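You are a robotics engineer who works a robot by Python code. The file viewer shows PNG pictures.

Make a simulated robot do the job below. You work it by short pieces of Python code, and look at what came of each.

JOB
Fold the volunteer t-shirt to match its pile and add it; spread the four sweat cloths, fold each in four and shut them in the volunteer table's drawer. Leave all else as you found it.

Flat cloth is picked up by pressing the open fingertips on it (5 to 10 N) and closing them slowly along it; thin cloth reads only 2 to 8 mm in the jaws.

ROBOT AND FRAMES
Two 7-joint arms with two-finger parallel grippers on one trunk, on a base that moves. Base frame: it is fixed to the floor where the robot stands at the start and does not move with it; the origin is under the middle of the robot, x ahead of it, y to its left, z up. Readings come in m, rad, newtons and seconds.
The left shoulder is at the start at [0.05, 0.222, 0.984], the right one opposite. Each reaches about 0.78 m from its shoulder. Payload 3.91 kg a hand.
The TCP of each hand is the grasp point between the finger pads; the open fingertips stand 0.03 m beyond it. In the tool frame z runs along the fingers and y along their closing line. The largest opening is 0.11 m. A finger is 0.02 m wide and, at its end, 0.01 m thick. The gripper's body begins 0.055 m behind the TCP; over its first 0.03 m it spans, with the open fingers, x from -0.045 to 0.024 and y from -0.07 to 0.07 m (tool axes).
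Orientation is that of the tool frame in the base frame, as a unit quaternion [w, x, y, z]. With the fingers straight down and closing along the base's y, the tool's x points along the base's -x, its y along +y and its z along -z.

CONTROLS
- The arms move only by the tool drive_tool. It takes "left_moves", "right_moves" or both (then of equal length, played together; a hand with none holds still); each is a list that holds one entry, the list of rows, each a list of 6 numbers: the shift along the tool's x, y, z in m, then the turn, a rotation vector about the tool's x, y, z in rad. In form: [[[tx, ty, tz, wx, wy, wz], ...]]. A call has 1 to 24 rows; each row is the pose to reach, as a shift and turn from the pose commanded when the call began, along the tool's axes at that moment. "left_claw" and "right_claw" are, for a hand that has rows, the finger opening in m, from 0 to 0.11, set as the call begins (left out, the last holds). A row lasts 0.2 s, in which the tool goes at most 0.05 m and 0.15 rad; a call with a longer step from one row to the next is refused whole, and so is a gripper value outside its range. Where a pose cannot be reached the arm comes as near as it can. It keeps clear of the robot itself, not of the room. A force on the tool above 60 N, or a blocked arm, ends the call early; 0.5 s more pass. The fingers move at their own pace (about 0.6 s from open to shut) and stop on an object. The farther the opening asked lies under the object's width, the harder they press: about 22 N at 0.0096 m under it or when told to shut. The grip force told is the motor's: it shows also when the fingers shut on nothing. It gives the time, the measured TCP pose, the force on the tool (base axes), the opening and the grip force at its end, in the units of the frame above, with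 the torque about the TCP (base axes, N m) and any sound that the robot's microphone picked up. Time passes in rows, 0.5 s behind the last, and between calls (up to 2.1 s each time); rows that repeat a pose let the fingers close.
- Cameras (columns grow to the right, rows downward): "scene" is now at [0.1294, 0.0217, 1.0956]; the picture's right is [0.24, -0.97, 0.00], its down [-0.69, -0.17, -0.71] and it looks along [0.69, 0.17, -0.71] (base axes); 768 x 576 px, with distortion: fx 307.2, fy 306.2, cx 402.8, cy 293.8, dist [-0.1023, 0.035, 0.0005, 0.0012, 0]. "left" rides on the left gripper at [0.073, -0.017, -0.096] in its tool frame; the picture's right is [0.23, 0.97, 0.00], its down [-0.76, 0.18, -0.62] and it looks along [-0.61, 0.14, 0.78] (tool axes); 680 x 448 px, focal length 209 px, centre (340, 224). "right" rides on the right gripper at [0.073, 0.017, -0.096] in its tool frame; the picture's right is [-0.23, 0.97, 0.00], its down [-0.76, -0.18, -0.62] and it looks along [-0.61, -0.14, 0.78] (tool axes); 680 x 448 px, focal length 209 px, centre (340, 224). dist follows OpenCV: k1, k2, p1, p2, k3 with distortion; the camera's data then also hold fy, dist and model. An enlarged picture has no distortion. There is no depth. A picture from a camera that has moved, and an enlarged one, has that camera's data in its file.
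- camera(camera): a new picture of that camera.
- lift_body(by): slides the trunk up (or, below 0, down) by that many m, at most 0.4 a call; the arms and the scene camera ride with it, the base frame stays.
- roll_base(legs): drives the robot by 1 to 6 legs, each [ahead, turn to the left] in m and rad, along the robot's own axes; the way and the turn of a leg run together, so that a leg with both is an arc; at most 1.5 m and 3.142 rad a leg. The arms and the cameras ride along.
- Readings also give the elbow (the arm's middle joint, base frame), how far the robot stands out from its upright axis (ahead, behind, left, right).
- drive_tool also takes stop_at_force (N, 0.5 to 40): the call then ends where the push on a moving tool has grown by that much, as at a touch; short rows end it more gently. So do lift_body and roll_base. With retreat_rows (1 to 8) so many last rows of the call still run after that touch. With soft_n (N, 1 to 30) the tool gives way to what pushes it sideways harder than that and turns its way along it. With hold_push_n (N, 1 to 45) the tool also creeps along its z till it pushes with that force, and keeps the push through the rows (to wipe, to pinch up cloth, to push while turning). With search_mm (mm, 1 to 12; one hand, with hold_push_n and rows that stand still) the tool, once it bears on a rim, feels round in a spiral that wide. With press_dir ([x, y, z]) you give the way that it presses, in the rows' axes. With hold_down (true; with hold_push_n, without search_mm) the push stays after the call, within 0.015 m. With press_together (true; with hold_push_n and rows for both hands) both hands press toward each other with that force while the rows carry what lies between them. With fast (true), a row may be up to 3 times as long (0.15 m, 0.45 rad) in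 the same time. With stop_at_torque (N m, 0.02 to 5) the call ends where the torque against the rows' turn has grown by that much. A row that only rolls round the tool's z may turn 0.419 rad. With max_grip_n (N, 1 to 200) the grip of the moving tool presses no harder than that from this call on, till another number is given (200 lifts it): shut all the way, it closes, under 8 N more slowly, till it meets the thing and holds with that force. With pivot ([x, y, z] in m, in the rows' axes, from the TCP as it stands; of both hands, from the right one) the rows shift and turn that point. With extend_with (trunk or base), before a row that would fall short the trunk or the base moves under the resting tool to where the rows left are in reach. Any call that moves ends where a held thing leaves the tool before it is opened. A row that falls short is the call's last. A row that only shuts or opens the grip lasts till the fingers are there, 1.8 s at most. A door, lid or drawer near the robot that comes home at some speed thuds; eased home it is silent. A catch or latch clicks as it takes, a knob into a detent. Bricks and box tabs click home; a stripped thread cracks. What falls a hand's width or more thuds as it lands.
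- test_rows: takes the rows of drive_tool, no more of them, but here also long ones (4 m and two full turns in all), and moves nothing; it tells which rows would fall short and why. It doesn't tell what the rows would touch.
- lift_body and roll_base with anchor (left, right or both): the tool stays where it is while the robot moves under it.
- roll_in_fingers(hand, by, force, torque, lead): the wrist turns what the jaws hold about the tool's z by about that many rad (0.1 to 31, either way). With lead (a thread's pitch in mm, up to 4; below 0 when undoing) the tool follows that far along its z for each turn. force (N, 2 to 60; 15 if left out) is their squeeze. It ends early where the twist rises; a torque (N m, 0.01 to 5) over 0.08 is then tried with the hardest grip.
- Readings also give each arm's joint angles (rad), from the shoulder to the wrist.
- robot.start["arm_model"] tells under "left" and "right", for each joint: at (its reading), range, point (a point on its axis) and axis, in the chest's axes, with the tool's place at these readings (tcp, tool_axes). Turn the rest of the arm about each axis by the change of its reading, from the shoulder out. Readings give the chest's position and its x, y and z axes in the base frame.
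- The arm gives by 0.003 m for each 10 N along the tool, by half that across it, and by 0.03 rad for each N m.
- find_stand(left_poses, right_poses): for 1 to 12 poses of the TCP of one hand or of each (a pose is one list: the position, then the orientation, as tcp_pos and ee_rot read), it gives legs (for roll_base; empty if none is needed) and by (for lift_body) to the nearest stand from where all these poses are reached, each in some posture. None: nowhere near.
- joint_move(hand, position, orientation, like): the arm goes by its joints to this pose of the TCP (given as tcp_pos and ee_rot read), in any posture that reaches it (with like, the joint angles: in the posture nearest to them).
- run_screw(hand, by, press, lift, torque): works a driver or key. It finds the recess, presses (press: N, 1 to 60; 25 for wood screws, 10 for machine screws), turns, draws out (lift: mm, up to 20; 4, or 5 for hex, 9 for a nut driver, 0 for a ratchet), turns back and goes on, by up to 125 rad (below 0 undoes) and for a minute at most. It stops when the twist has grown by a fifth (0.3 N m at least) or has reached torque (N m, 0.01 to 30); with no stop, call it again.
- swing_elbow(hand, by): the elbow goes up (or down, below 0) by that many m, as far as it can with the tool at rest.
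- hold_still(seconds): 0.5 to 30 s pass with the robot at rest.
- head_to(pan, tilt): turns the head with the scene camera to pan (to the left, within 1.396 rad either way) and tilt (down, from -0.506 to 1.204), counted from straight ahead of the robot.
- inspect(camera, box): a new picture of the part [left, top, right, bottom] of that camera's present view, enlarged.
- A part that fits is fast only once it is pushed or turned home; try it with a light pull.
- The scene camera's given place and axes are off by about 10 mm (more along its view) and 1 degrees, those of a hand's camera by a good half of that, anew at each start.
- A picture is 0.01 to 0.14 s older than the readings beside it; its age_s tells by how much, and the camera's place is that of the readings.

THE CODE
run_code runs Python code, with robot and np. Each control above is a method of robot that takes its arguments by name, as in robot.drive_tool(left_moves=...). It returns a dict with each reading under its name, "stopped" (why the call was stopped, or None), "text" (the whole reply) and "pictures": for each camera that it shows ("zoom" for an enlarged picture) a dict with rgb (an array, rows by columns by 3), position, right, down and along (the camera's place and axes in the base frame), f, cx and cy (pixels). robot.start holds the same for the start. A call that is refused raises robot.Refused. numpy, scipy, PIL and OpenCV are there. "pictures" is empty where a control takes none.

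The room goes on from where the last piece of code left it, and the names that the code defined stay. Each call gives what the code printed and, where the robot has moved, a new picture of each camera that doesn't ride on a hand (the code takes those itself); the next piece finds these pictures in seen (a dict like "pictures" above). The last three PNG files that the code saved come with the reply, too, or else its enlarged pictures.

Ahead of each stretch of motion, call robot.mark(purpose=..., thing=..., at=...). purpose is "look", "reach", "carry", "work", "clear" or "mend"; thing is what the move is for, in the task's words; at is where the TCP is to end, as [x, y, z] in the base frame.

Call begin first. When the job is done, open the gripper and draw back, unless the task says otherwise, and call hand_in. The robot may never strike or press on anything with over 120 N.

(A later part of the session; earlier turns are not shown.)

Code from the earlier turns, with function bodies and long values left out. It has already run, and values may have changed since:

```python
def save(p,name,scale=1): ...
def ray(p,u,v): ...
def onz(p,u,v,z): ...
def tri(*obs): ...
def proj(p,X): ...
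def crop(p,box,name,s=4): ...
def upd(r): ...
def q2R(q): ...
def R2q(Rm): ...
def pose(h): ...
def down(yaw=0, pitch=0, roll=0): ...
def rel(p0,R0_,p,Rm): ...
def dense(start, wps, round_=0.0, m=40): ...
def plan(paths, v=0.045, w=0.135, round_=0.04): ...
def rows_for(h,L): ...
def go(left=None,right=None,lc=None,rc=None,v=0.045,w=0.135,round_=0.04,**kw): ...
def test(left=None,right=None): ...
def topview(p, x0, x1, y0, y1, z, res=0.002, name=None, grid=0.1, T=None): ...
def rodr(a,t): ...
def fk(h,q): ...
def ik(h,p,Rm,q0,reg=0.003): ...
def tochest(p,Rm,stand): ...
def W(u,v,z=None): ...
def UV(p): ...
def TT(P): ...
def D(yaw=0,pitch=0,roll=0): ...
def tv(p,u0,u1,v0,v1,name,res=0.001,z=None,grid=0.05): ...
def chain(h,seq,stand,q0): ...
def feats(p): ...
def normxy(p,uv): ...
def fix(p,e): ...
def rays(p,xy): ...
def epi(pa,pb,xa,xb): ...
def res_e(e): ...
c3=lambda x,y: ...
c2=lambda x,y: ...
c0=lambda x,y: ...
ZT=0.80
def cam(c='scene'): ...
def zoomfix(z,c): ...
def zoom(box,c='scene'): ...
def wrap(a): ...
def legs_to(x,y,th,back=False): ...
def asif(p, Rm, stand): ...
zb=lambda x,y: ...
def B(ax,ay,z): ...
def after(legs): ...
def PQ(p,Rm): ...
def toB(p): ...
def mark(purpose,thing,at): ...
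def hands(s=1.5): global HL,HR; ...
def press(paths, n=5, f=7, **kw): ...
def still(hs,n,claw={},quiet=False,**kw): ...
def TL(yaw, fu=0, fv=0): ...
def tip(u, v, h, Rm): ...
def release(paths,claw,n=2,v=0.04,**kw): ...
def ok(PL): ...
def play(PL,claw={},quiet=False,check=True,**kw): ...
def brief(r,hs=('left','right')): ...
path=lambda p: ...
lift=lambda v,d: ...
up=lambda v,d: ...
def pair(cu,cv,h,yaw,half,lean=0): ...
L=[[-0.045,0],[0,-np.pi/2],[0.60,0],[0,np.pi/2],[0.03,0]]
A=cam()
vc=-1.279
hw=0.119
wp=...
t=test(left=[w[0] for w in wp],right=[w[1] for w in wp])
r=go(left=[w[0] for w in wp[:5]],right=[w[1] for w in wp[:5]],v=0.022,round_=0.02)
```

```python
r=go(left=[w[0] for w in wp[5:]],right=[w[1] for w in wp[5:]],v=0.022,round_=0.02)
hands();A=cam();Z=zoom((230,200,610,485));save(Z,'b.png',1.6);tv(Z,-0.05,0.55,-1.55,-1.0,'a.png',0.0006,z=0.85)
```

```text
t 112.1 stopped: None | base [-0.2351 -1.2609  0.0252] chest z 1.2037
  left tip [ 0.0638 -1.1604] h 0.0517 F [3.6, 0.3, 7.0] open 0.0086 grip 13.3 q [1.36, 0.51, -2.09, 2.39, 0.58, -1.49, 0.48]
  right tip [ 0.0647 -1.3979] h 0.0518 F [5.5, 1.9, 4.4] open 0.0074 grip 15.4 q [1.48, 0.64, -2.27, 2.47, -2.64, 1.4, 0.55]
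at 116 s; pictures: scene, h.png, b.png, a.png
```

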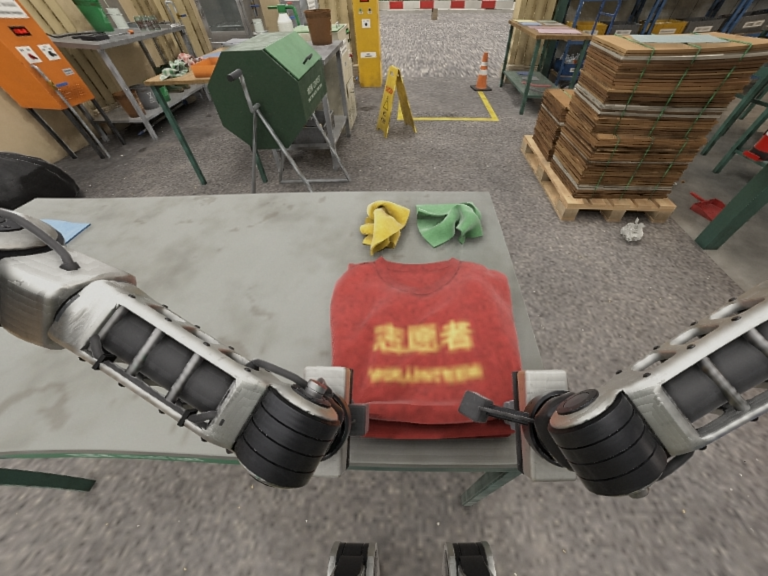

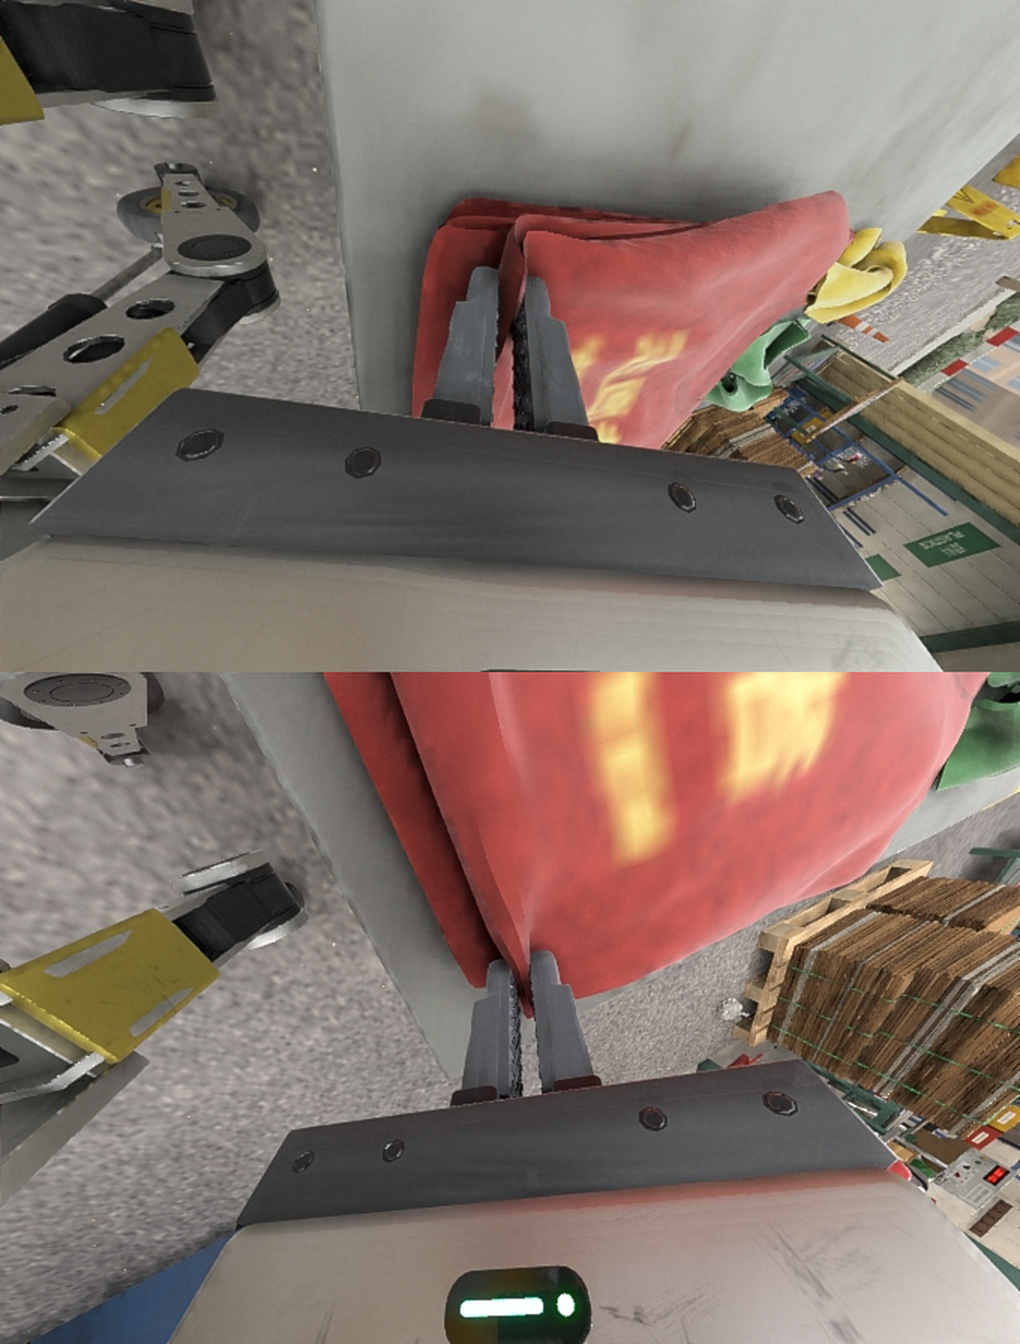

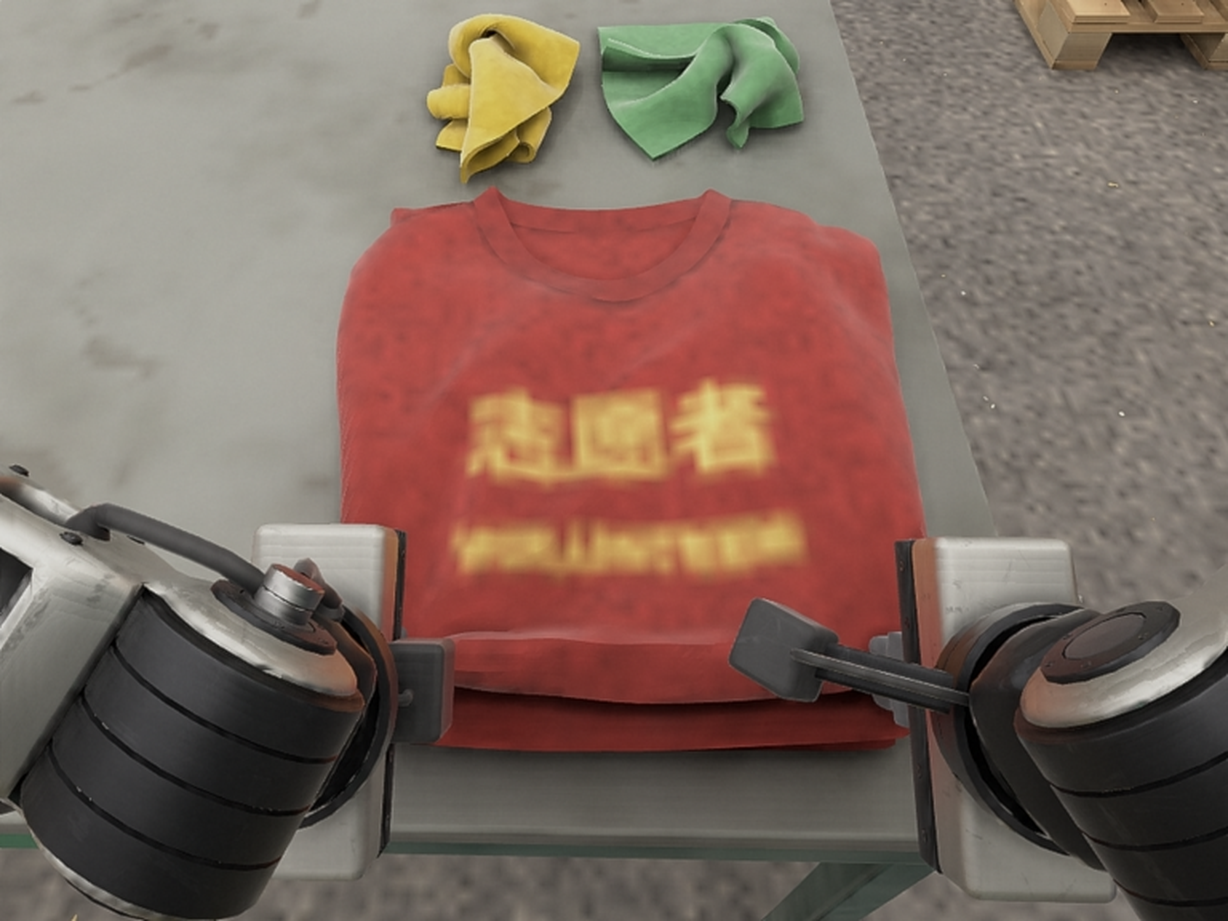

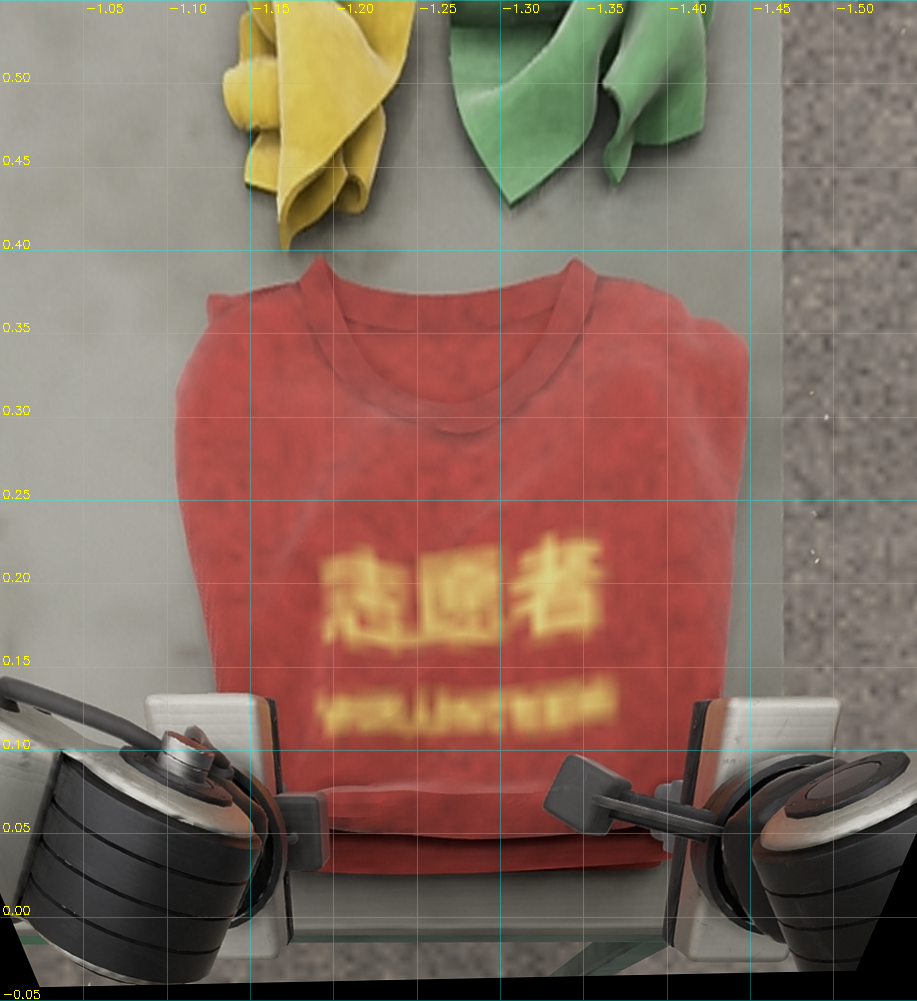

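```python
cv=-1.2609
wp=[pair(.11,vc,.10,-90,hw,-24),pair(.235,vc,.22,-90,hw,-24),pair(.29,vc+.01,.33,-90,hw,-22),pair(.22,vc+.018,.41,-90,hw,-20)]
mark('mend','volunteer t-shirt',wp[-1][0][0])
r=go(left=[w[0] for w in wp],right=[w[1] for w in wp],v=0.035)
A=cam();tv(A,-0.1,0.8,-1.6,-0.9,'a.png',0.0008,z=0.83)
L=[[-0.042,0],[0,np.pi/2-0.025],[0.56,0],[0,-np.pi/2],[0.05,0]];print(after(L))
```

```text
t 120.2 stopped: None | base [-0.2352 -1.2609  0.0252] chest z 1.203
  left tip [ 0.221  -1.1432] h 0.4069 F [0.3, 0.4, 0.4] open 0.0074 grip 11.2 q [2.1, 0.56, -1.52, 1.72, 1.75, -1.69, -0.42]
  right tip [ 0.2225 -1.3784] h 0.4063 F [0.6, 0.8, -1.4] open 0.0066 grip 14.1 q [2.25, 0.62, -1.71, 1.76, -1.29, 1.58, -0.43]
[-0.2273 -0.7019  0.0002]
at 121 s; pictures: scene, a.png
```

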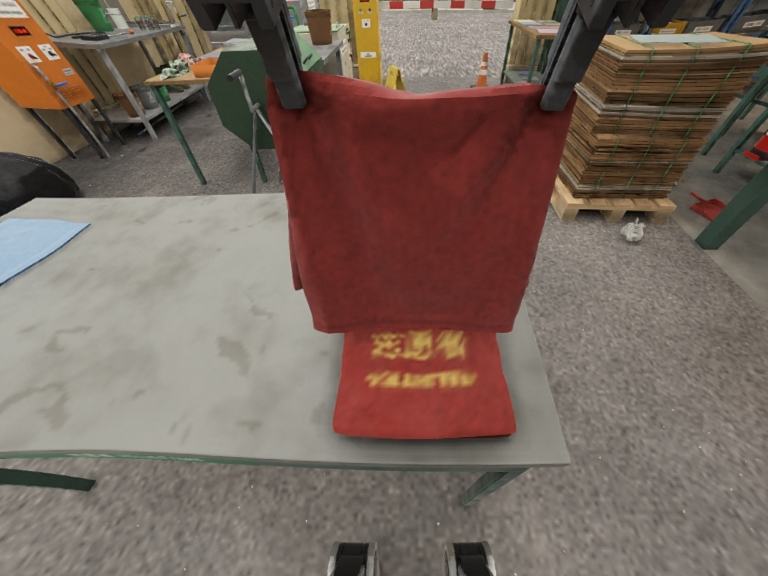

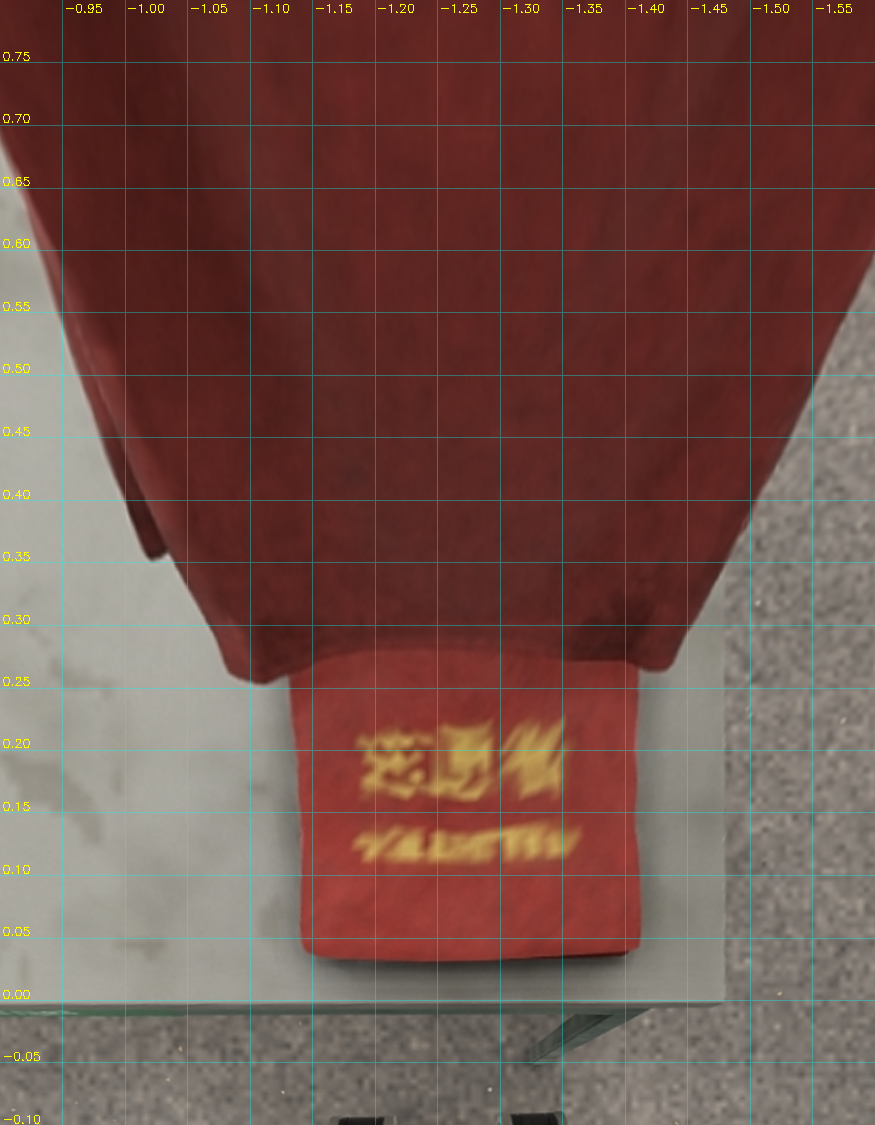

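```python
mark('mend','volunteer t-shirt',W(0.36,-0.58,0.84))
r=upd(robot.roll_base(legs=[[float(a),float(b)] for a,b in L]));brief(r)
vc=-0.70
wp=[pair(.12,vc,.375,-90,hw,-12),pair(.075,vc,.335,-90,hw,-8),pair(.11,vc,.295,-90,hw,-8),pair(.25,vc,.15,-90,hw,-3),pair(.385,vc,.016,-90,hw,0)]
print(test(left=[w[0] for w in wp],right=[w[1] for w in wp]))
```

```text
t 134.1 stopped: None | base [-0.2221 -0.7052 -0.0098] chest z 1.203
  left tip [ 0.2373 -0.6003] h 0.4068 F [0.3, -0.7, 1.4] open 0.0074 grip 10.7 q [2.09, 0.56, -1.52, 1.72, 1.74, -1.69, -0.42]
  right tip [ 0.2311 -0.8356] h 0.4062 F [1.0, 2.9, -3.1] open 0.0062 grip 13.7 q [2.24, 0.62, -1.71, 1.76, -1.3, 1.59, -0.43]
right hand would fall short: row 5 (row 5: the arm is stretched; short by 0.006 m and 0.0 rad; the last pose is in reach with the trunk moved by -0.05 m; with extend_with the robot looks for a place from which the rows are in reach)
at 135 s; pictures: scene
```

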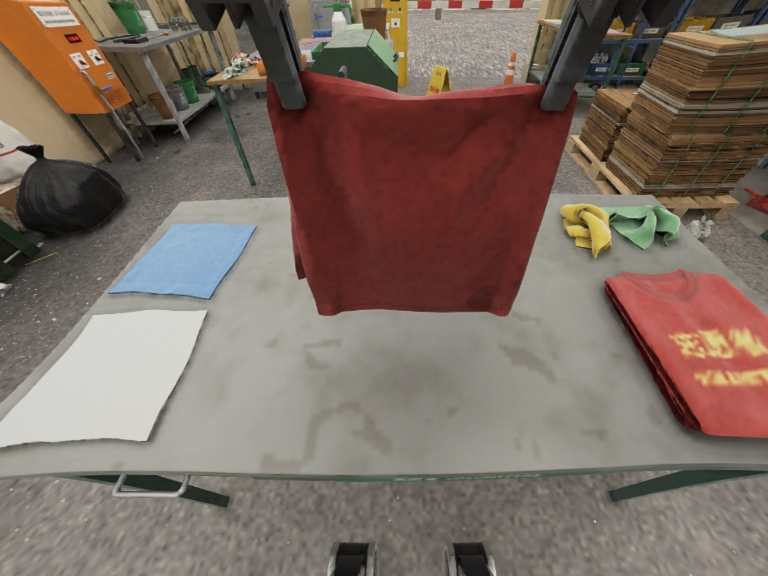

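```python
vc=-0.65
wp=[pair(.13,vc-.02,.38,-90,hw,-12),pair(.075,vc,.335,-90,hw,-8),pair(.11,vc,.295,-90,hw,-8),pair(.25,vc,.15,-90,hw,-8),pair(.385,vc,.018,-90,hw,-10)]
print(test(left=[w[0] for w in wp],right=[w[1] for w in wp]))
mark('mend','volunteer t-shirt',wp[-1][0][0])
r=go(left=[w[0] for w in wp],right=[w[1] for w in wp],v=0.03,round_=0.02)
A=cam();tv(A,-0.1,0.7,-1.1,-0.25,'a.png',0.0008);hands()
```

```text
every row is in reach
t 141.6 stopped: None | base [-0.2219 -0.7053 -0.0098] chest z 1.2046
  left tip [ 0.3845 -0.5302] h 0.0186 F [-1.8, 0.1, 3.1] open 0.0074 grip 10.2 q [1.32, 0.35, -1.74, 0.89, 1.44, -1.09, -0.96]
  right tip [ 0.3844 -0.7679] h 0.0181 F [-1.3, 2.7, 1.2] open 0.0062 grip 13.5 q [1.37, -0.0, -1.95, 0.62, -1.49, 1.05, -0.9]
at 142 s; pictures: scene, a.png, h.png
```

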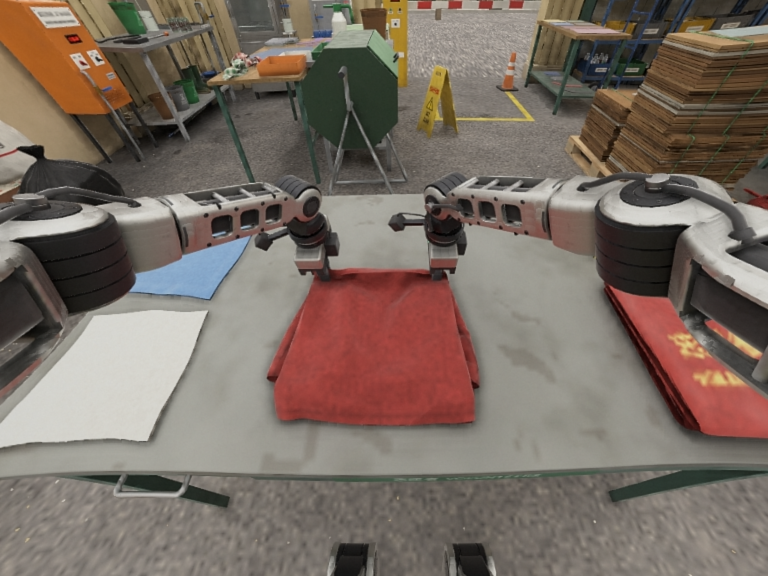

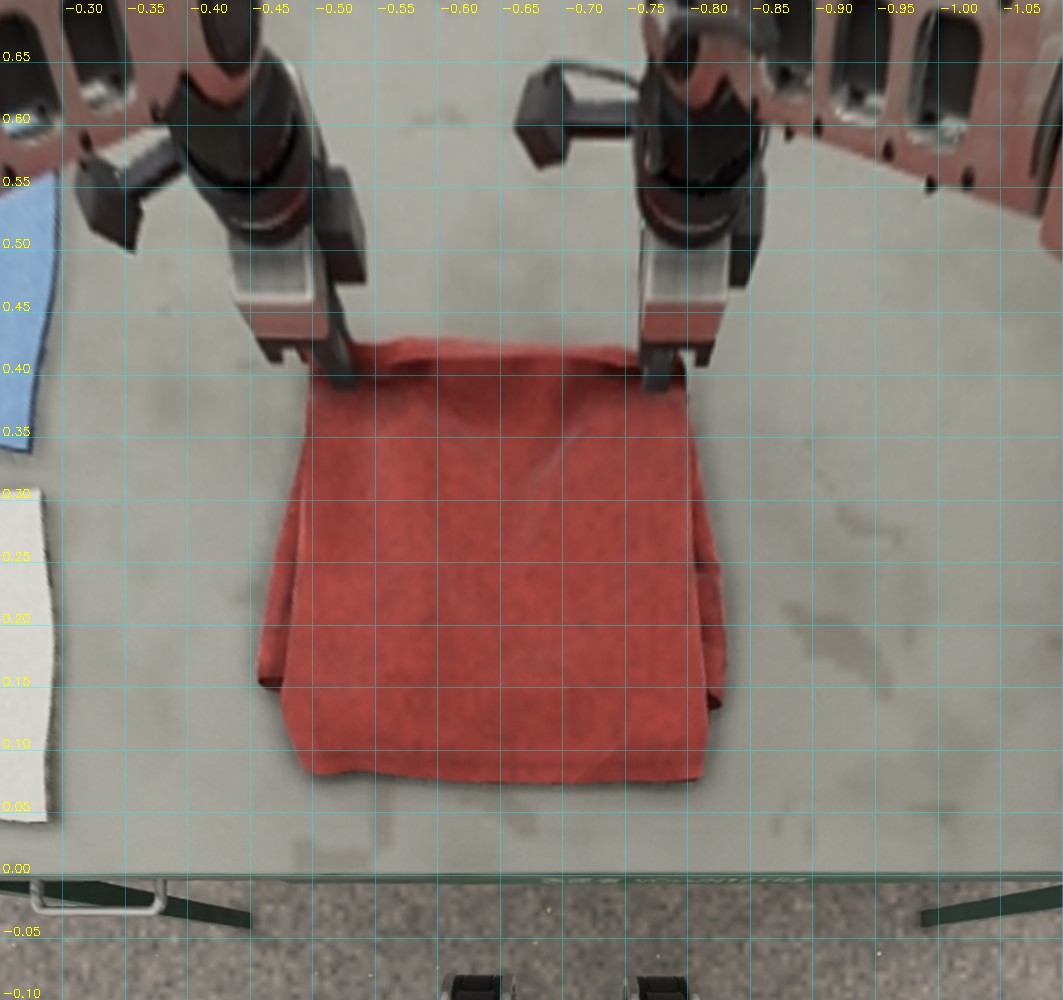

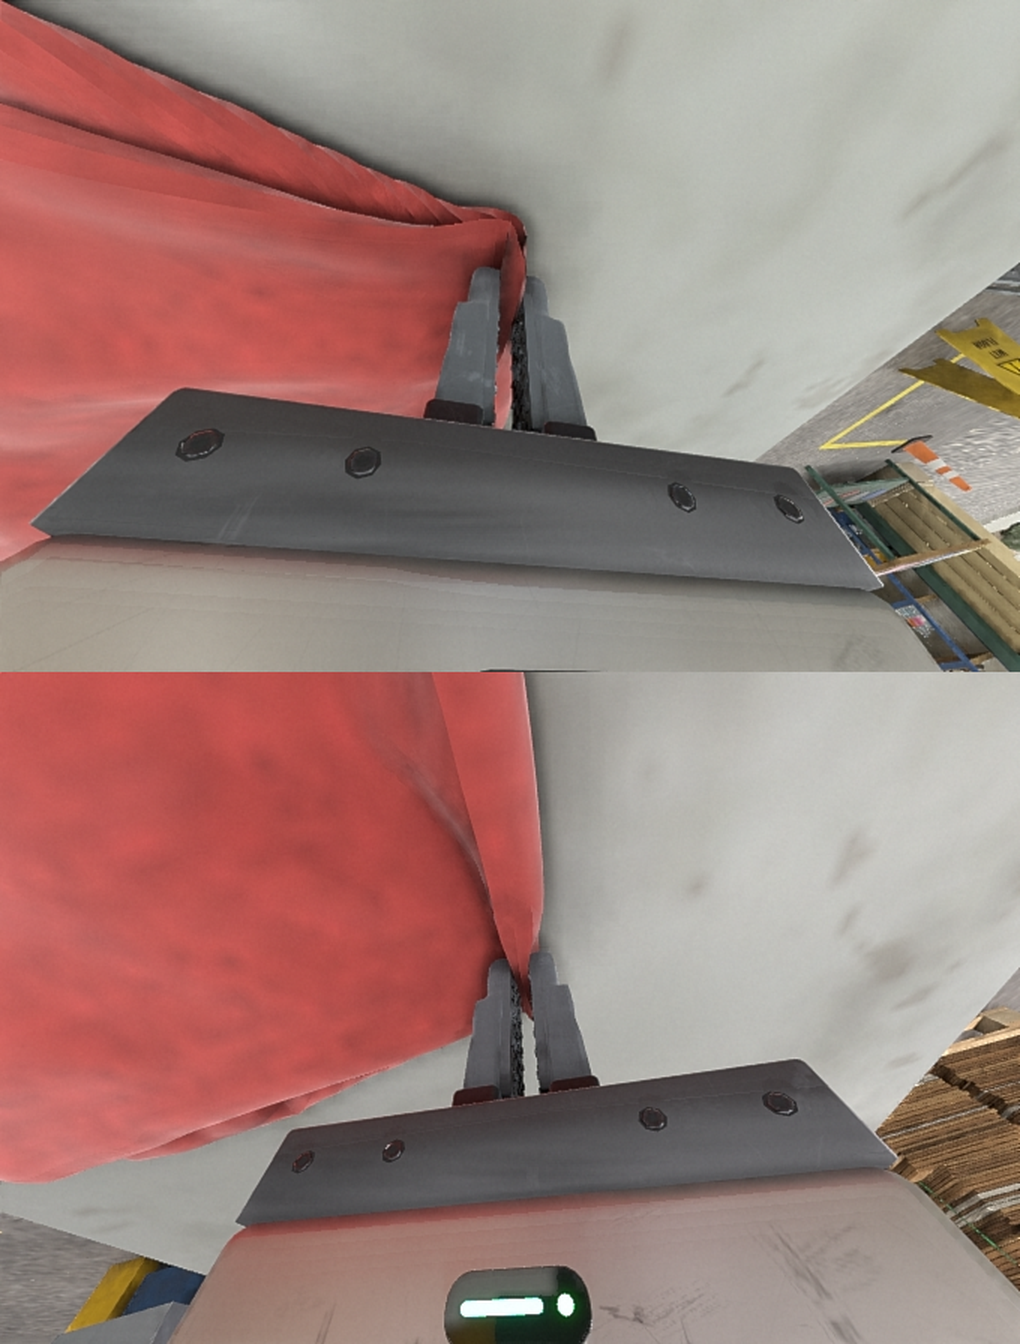

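```python
hp=(0.086,-0.788)
pL=[tip(.388,vc+.119,.06,TL(-90,8)),tip(.33,-.55,.12,TL(-65,4)),tip(.24,-.56,.13,TL(-20)),tip(.21,-.56,.13,TL(-10))]
pR=[tip(.388,vc-.119,.06,TL(-90,8)),tip(.28,-.79,.09,TL(-125,4)),tip(hp[0]+.01,hp[1],.05,TL(-175)),tip(*hp,.016,TL(-180))]
print(test(left=pL,right=pR))
mark('mend','volunteer t-shirt',pR[-1][0])
r=release({'left':pL,'right':pR},0.034,max_grip_n=200)
hands()
```

```text
every row is in reach
t 145.7 stopped: None | base [-0.2219 -0.7053 -0.0098] chest z 1.2031
  left tip [ 0.2104 -0.5603] h 0.1301 F [1.7, 1.5, 0.6] open 0.0343 grip 0.1 q [1.58, 0.68, -1.75, 1.82, 1.52, -1.4, 0.97]
  right tip [ 0.0865 -0.7895] h 0.0147 F [2.1, 1.4, 0.0] open 0.0343 grip 0.5 q [1.54, 0.42, -2.18, 2.05, -1.92, 1.05, 1.73]
at 147 s; pictures: scene, h.png
```

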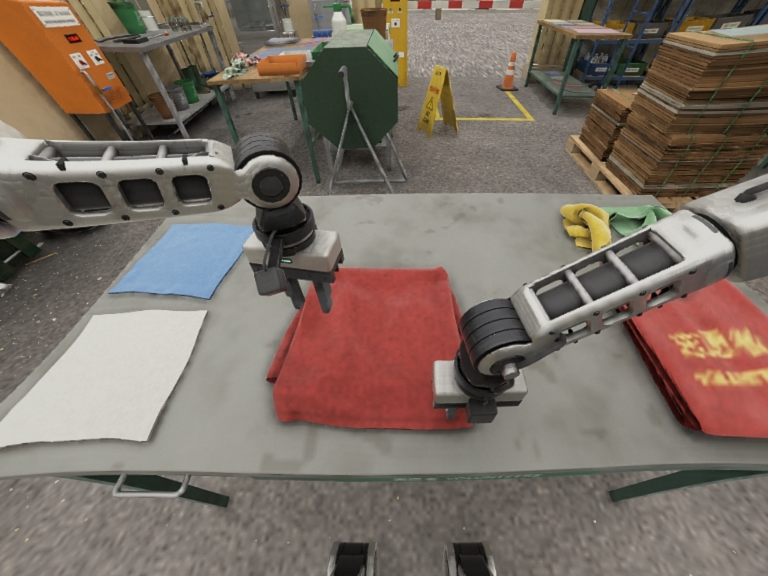

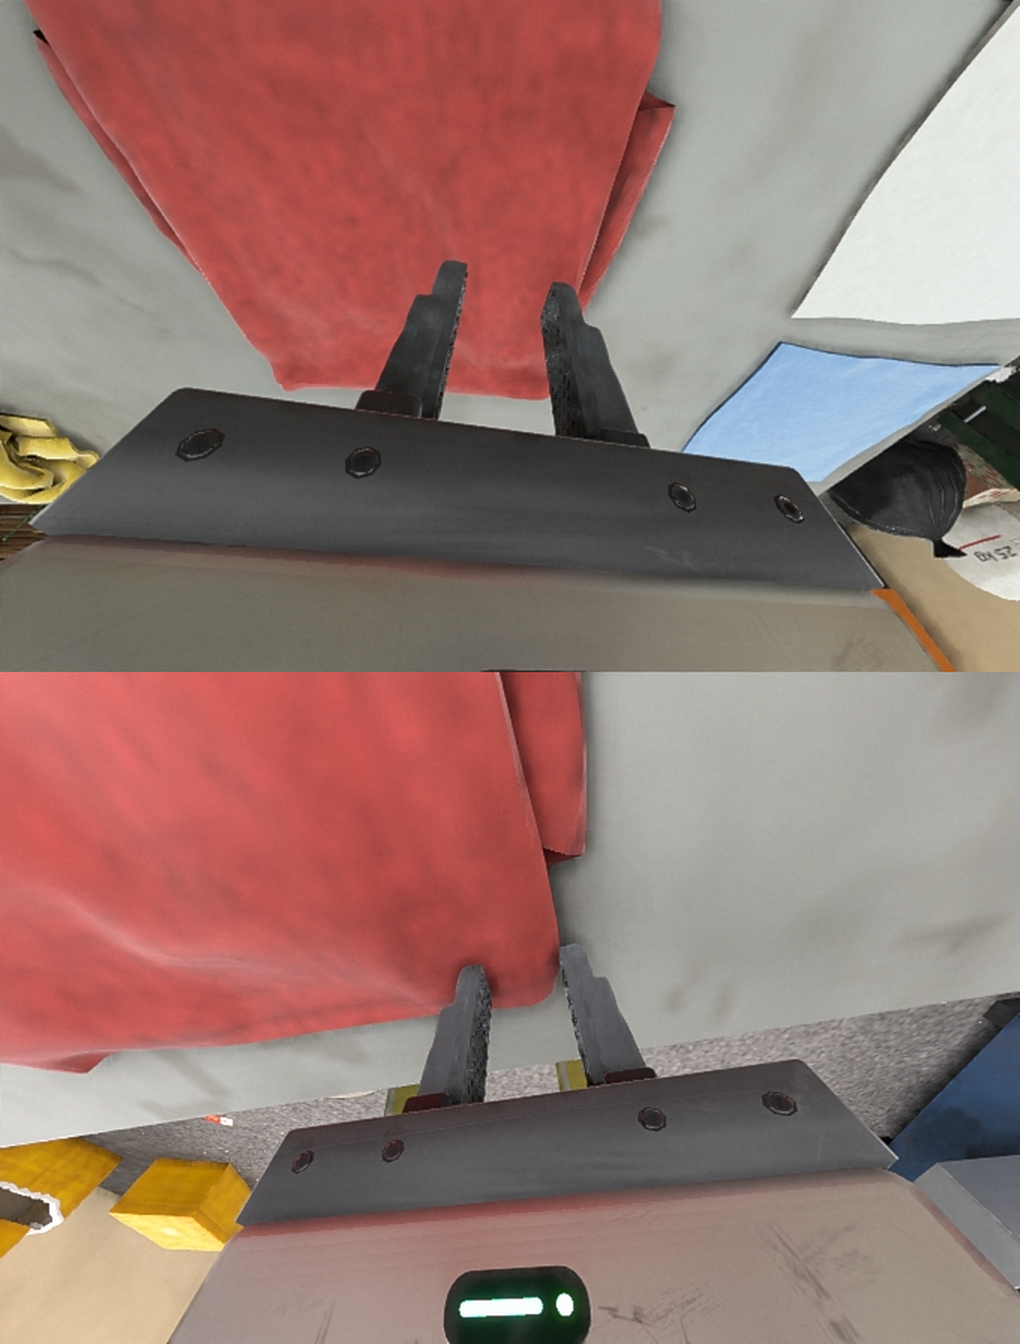

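```python
hp=(0.083,-0.786)
r=press({'right':[tip(*hp,.006,TL(-180))]},n=5,f=7)
r=still(('right',),4,{'right':0.0},hold_push_n=7)
hands()
```

```text
t 151.9 stopped: None | base [-0.2219 -0.7053 -0.0098] chest z 1.203
  right tip [ 0.0837 -0.7854] h 0.0061 F [2.5, 0.6, 7.1] open 0.0343 grip 0.2 q [1.52, 0.4, -2.17, 2.03, -1.93, 1.04, 1.74]
t 157.7 stopped: None | base [-0.2219 -0.7053 -0.0098] chest z 1.203
  right tip [ 0.0835 -0.7848] h 0.0061 F [-0.5, 2.3, 6.9] open 0.007 grip 3.9 q [1.52, 0.4, -2.17, 2.03, -1.93, 1.04, 1.74]
at 158 s; pictures: scene, h.png
```

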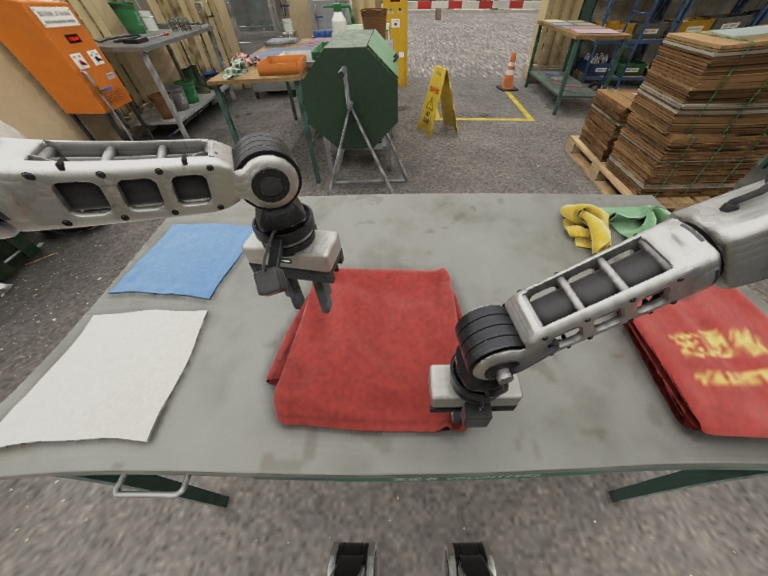

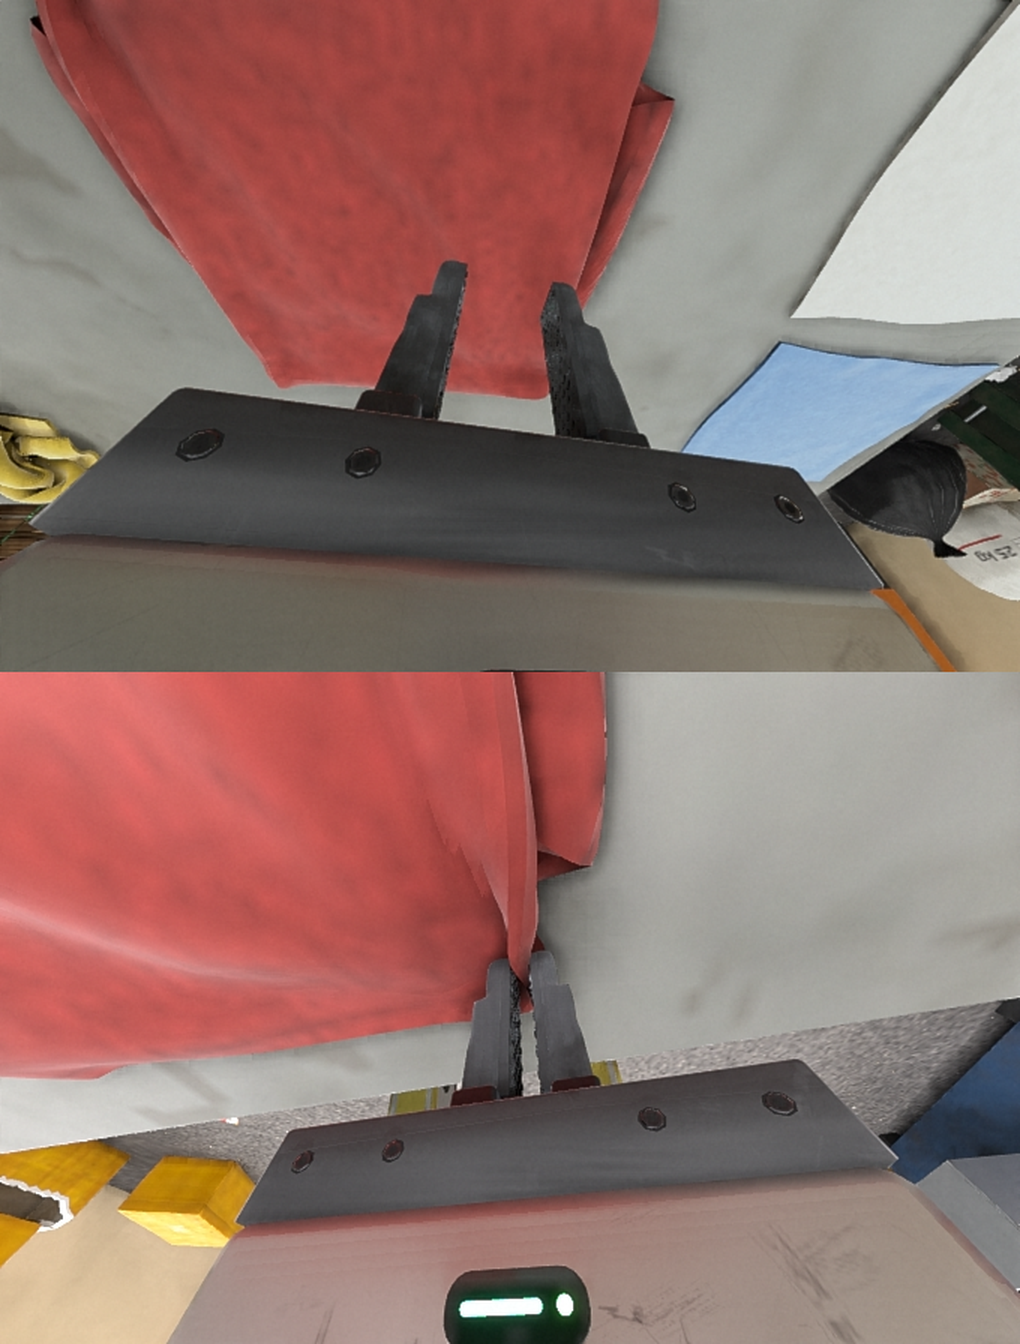

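```python
pR=[tip(.09,-.788,.06,TL(-178)),tip(.22,-.83,.20,TL(-160,8)),tip(.40,-.88,.22,TL(-135,20))]
mark('mend','volunteer t-shirt',pR[-1][0])
PL=plan({'right':pR},v=0.035);PL['right']=[pose('right')]+PL['right']
r=play(PL,{'right':0.0})
hands();A=cam();tv(A,-0.1,0.7,-1.1,-0.25,'a.png',0.0008)
```

```text
t 161.0 stopped: None | base [-0.2219 -0.7053 -0.0098] chest z 1.2035
  right tip [ 0.4011 -0.8806] h 0.2156 F [-0.3, 0.9, -0.6] open 0.0035 grip 22.4 q [1.8, 0.47, -1.91, 1.22, -1.53, 1.17, -0.03]
at 163 s; pictures: scene, h.png, a.png
```

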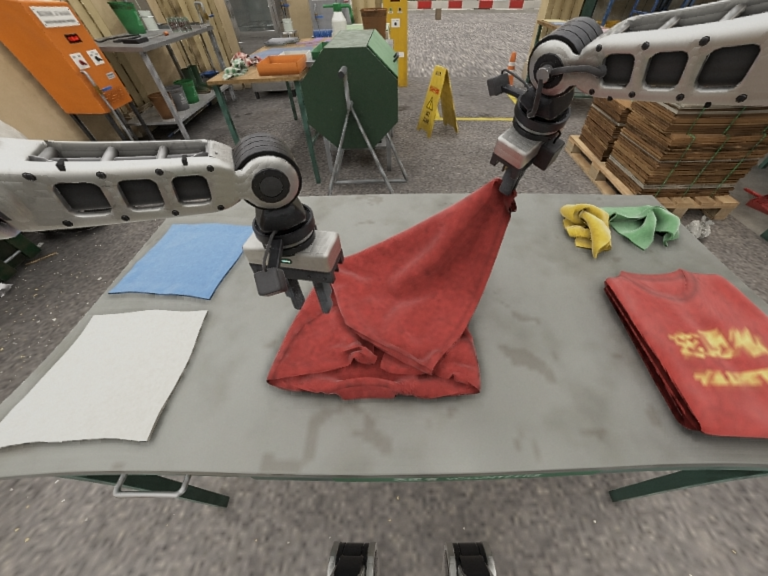

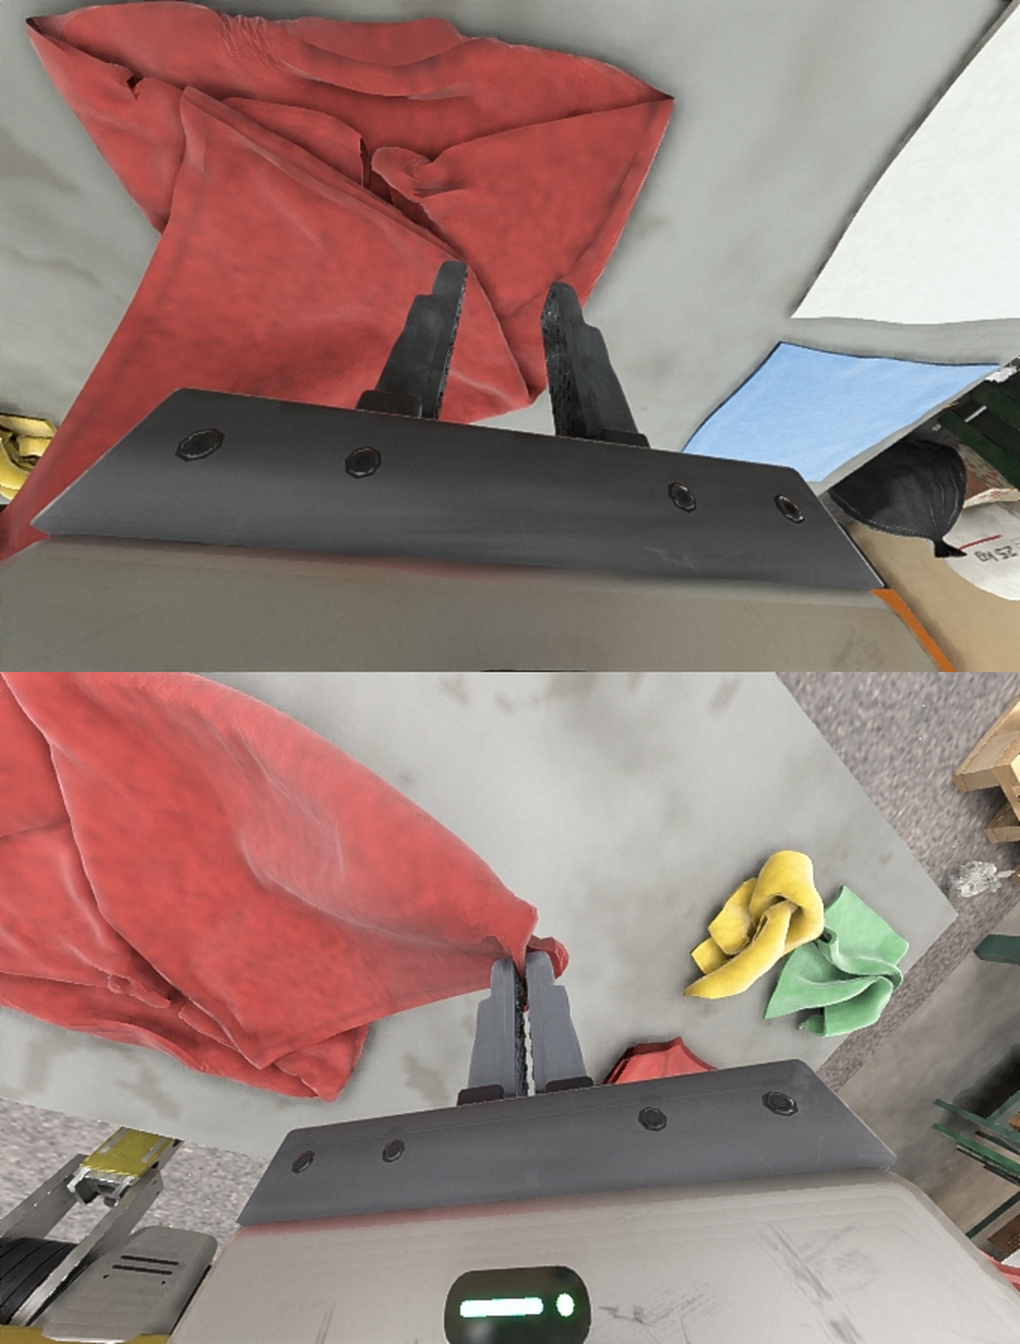

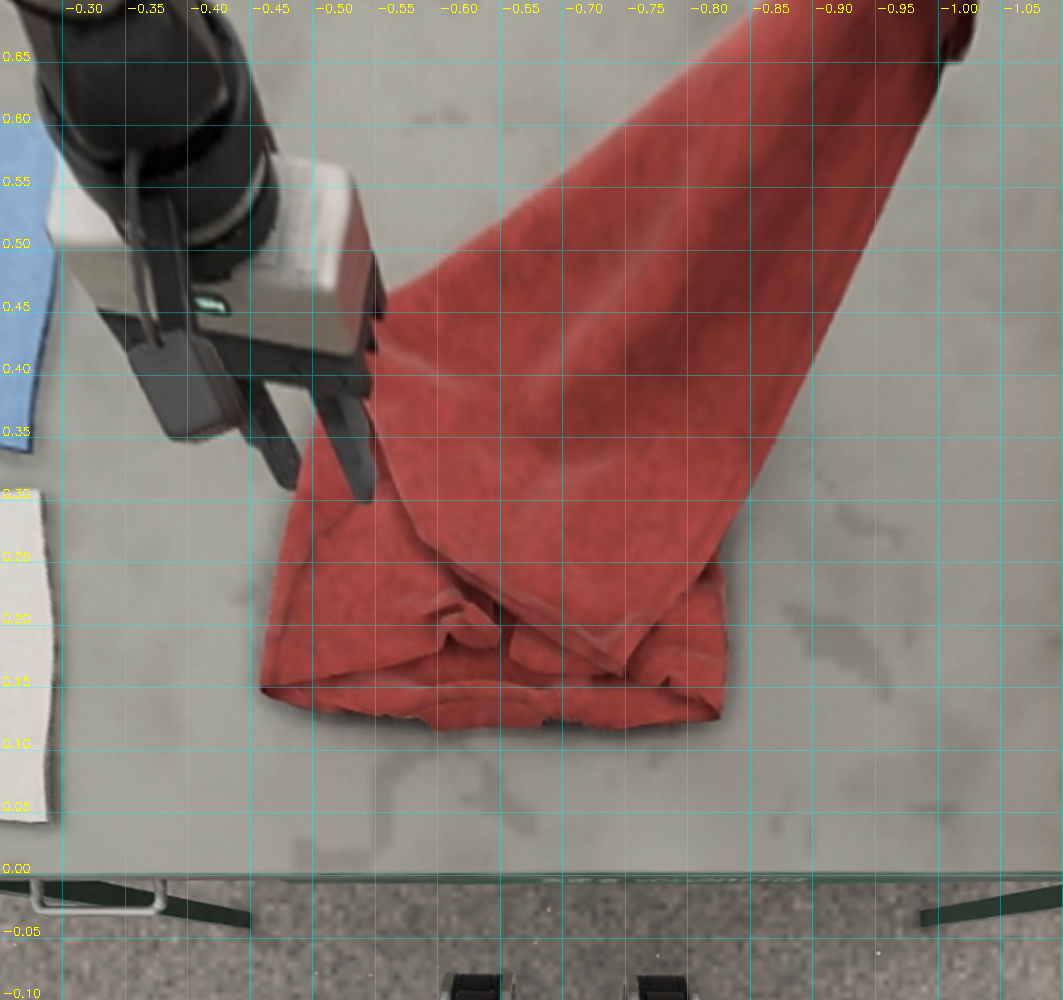

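```python
sp=(0.152,-0.803)
pL=[tip(.15,-.76,.08,TL(0)),tip(*sp,.05,TL(0)),tip(*sp,.02,TL(0))]
mark('mend','volunteer t-shirt',pL[-1][0])
r=go(left=pL,lc=0.042)
r=press({'left':[tip(*sp,.008,TL(0))]},n=5,f=7)
hands()
```

```text
t 164.5 stopped: None | base [-0.2219 -0.7053 -0.0098] chest z 1.2027
  left tip [ 0.1519 -0.8029] h 0.0204 F [-0.7, -0.5, 1.8] open 0.0425 grip 0.1 q [1.32, -0.09, -1.84, 1.35, 1.38, -1.28, 1.5]
t 166.7 stopped: None | base [-0.2219 -0.7053 -0.0098] chest z 1.2027
  left tip [ 0.1532 -0.8035] h 0.0079 F [-0.7, 1.5, 2.8] open 0.0425 grip 0.1 q [1.3, -0.09, -1.85, 1.32, 1.36, -1.26, 1.5]
at 167 s; pictures: scene, h.png
```

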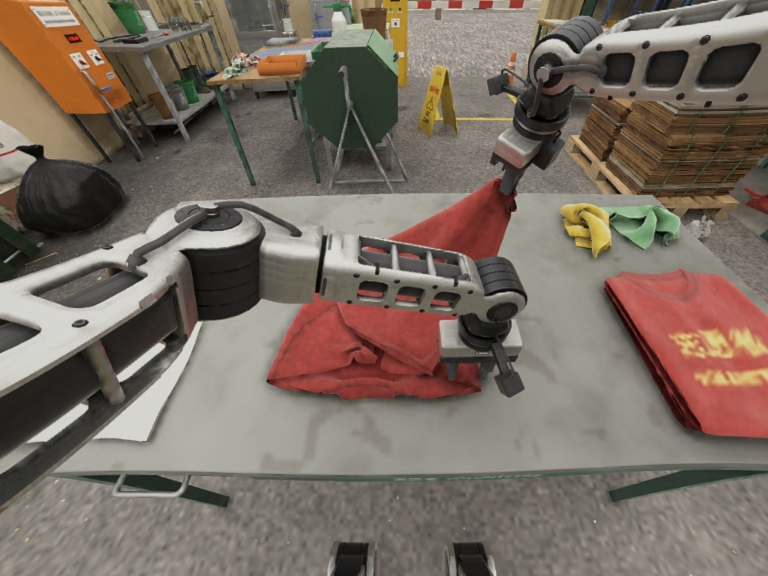

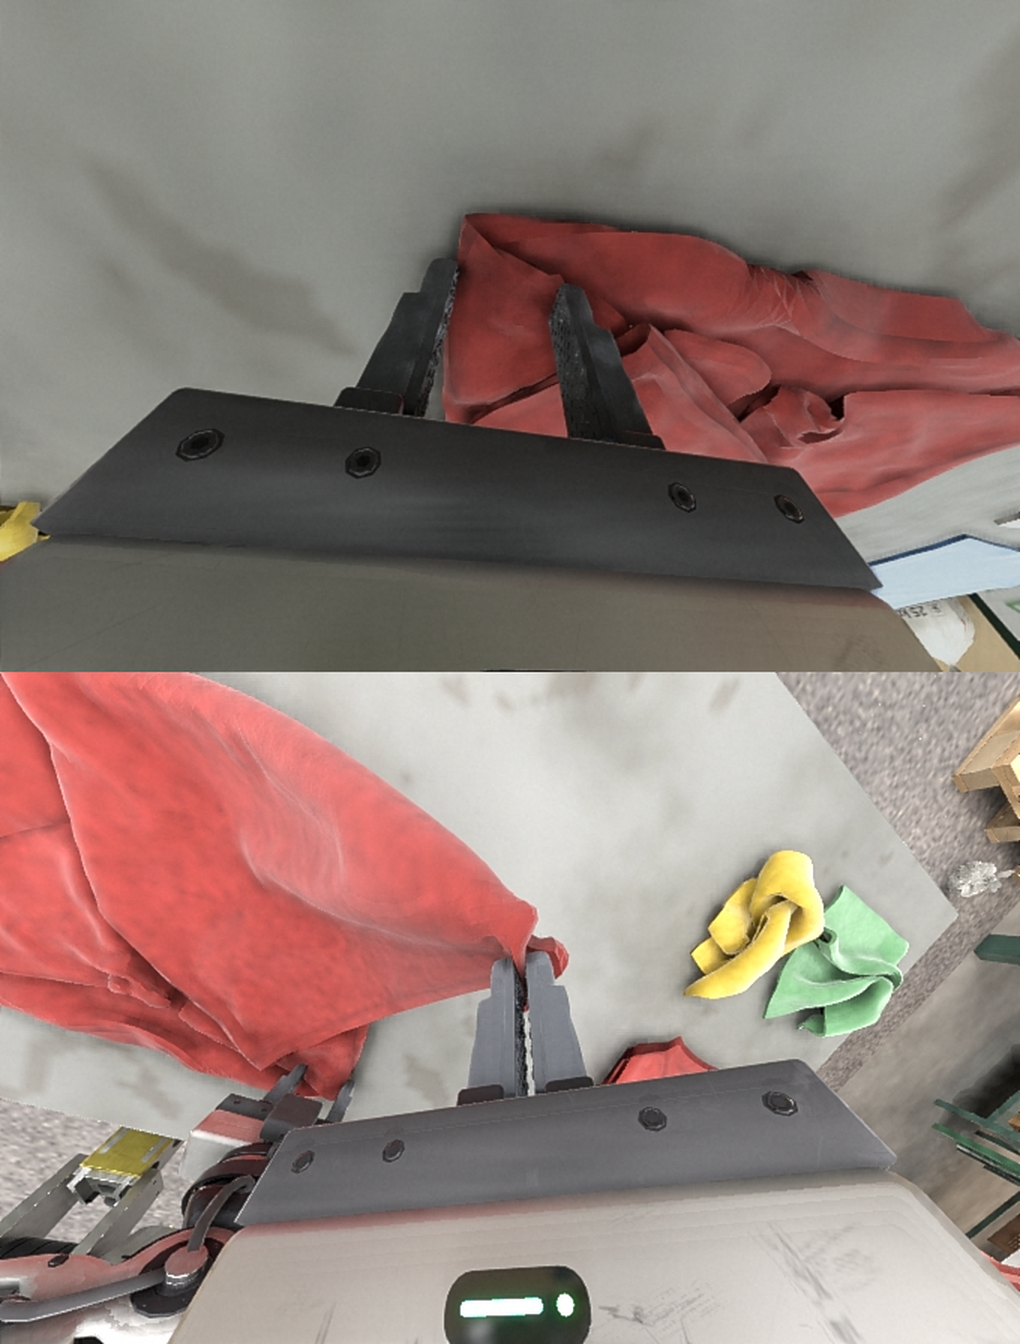

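```python
r=upd(robot.drive_tool(left_moves=[[[0,0,.003,0,0,0]]*2]));brief(r,('left',))
r=still(('left',),4,{'left':0.0})
hands()
```

```text
t 167.7 stopped: None | base [-0.2219 -0.7053 -0.0098] chest z 1.2027
  left tip [ 0.1528 -0.8038] h 0.0056 F [1.2, 0.3, 5.0] open 0.0413 grip 0.0 q [1.29, -0.1, -1.85, 1.32, 1.35, -1.26, 1.5]
t 173.5 stopped: None | base [-0.2219 -0.7053 -0.0098] chest z 1.2027
  left tip [ 0.1526 -0.8032] h 0.0056 F [0.5, 0.7, 5.0] open 0.0062 grip 4.5 q [1.29, -0.1, -1.85, 1.32, 1.35, -1.26, 1.5]
at 174 s; pictures: scene, h.png
```

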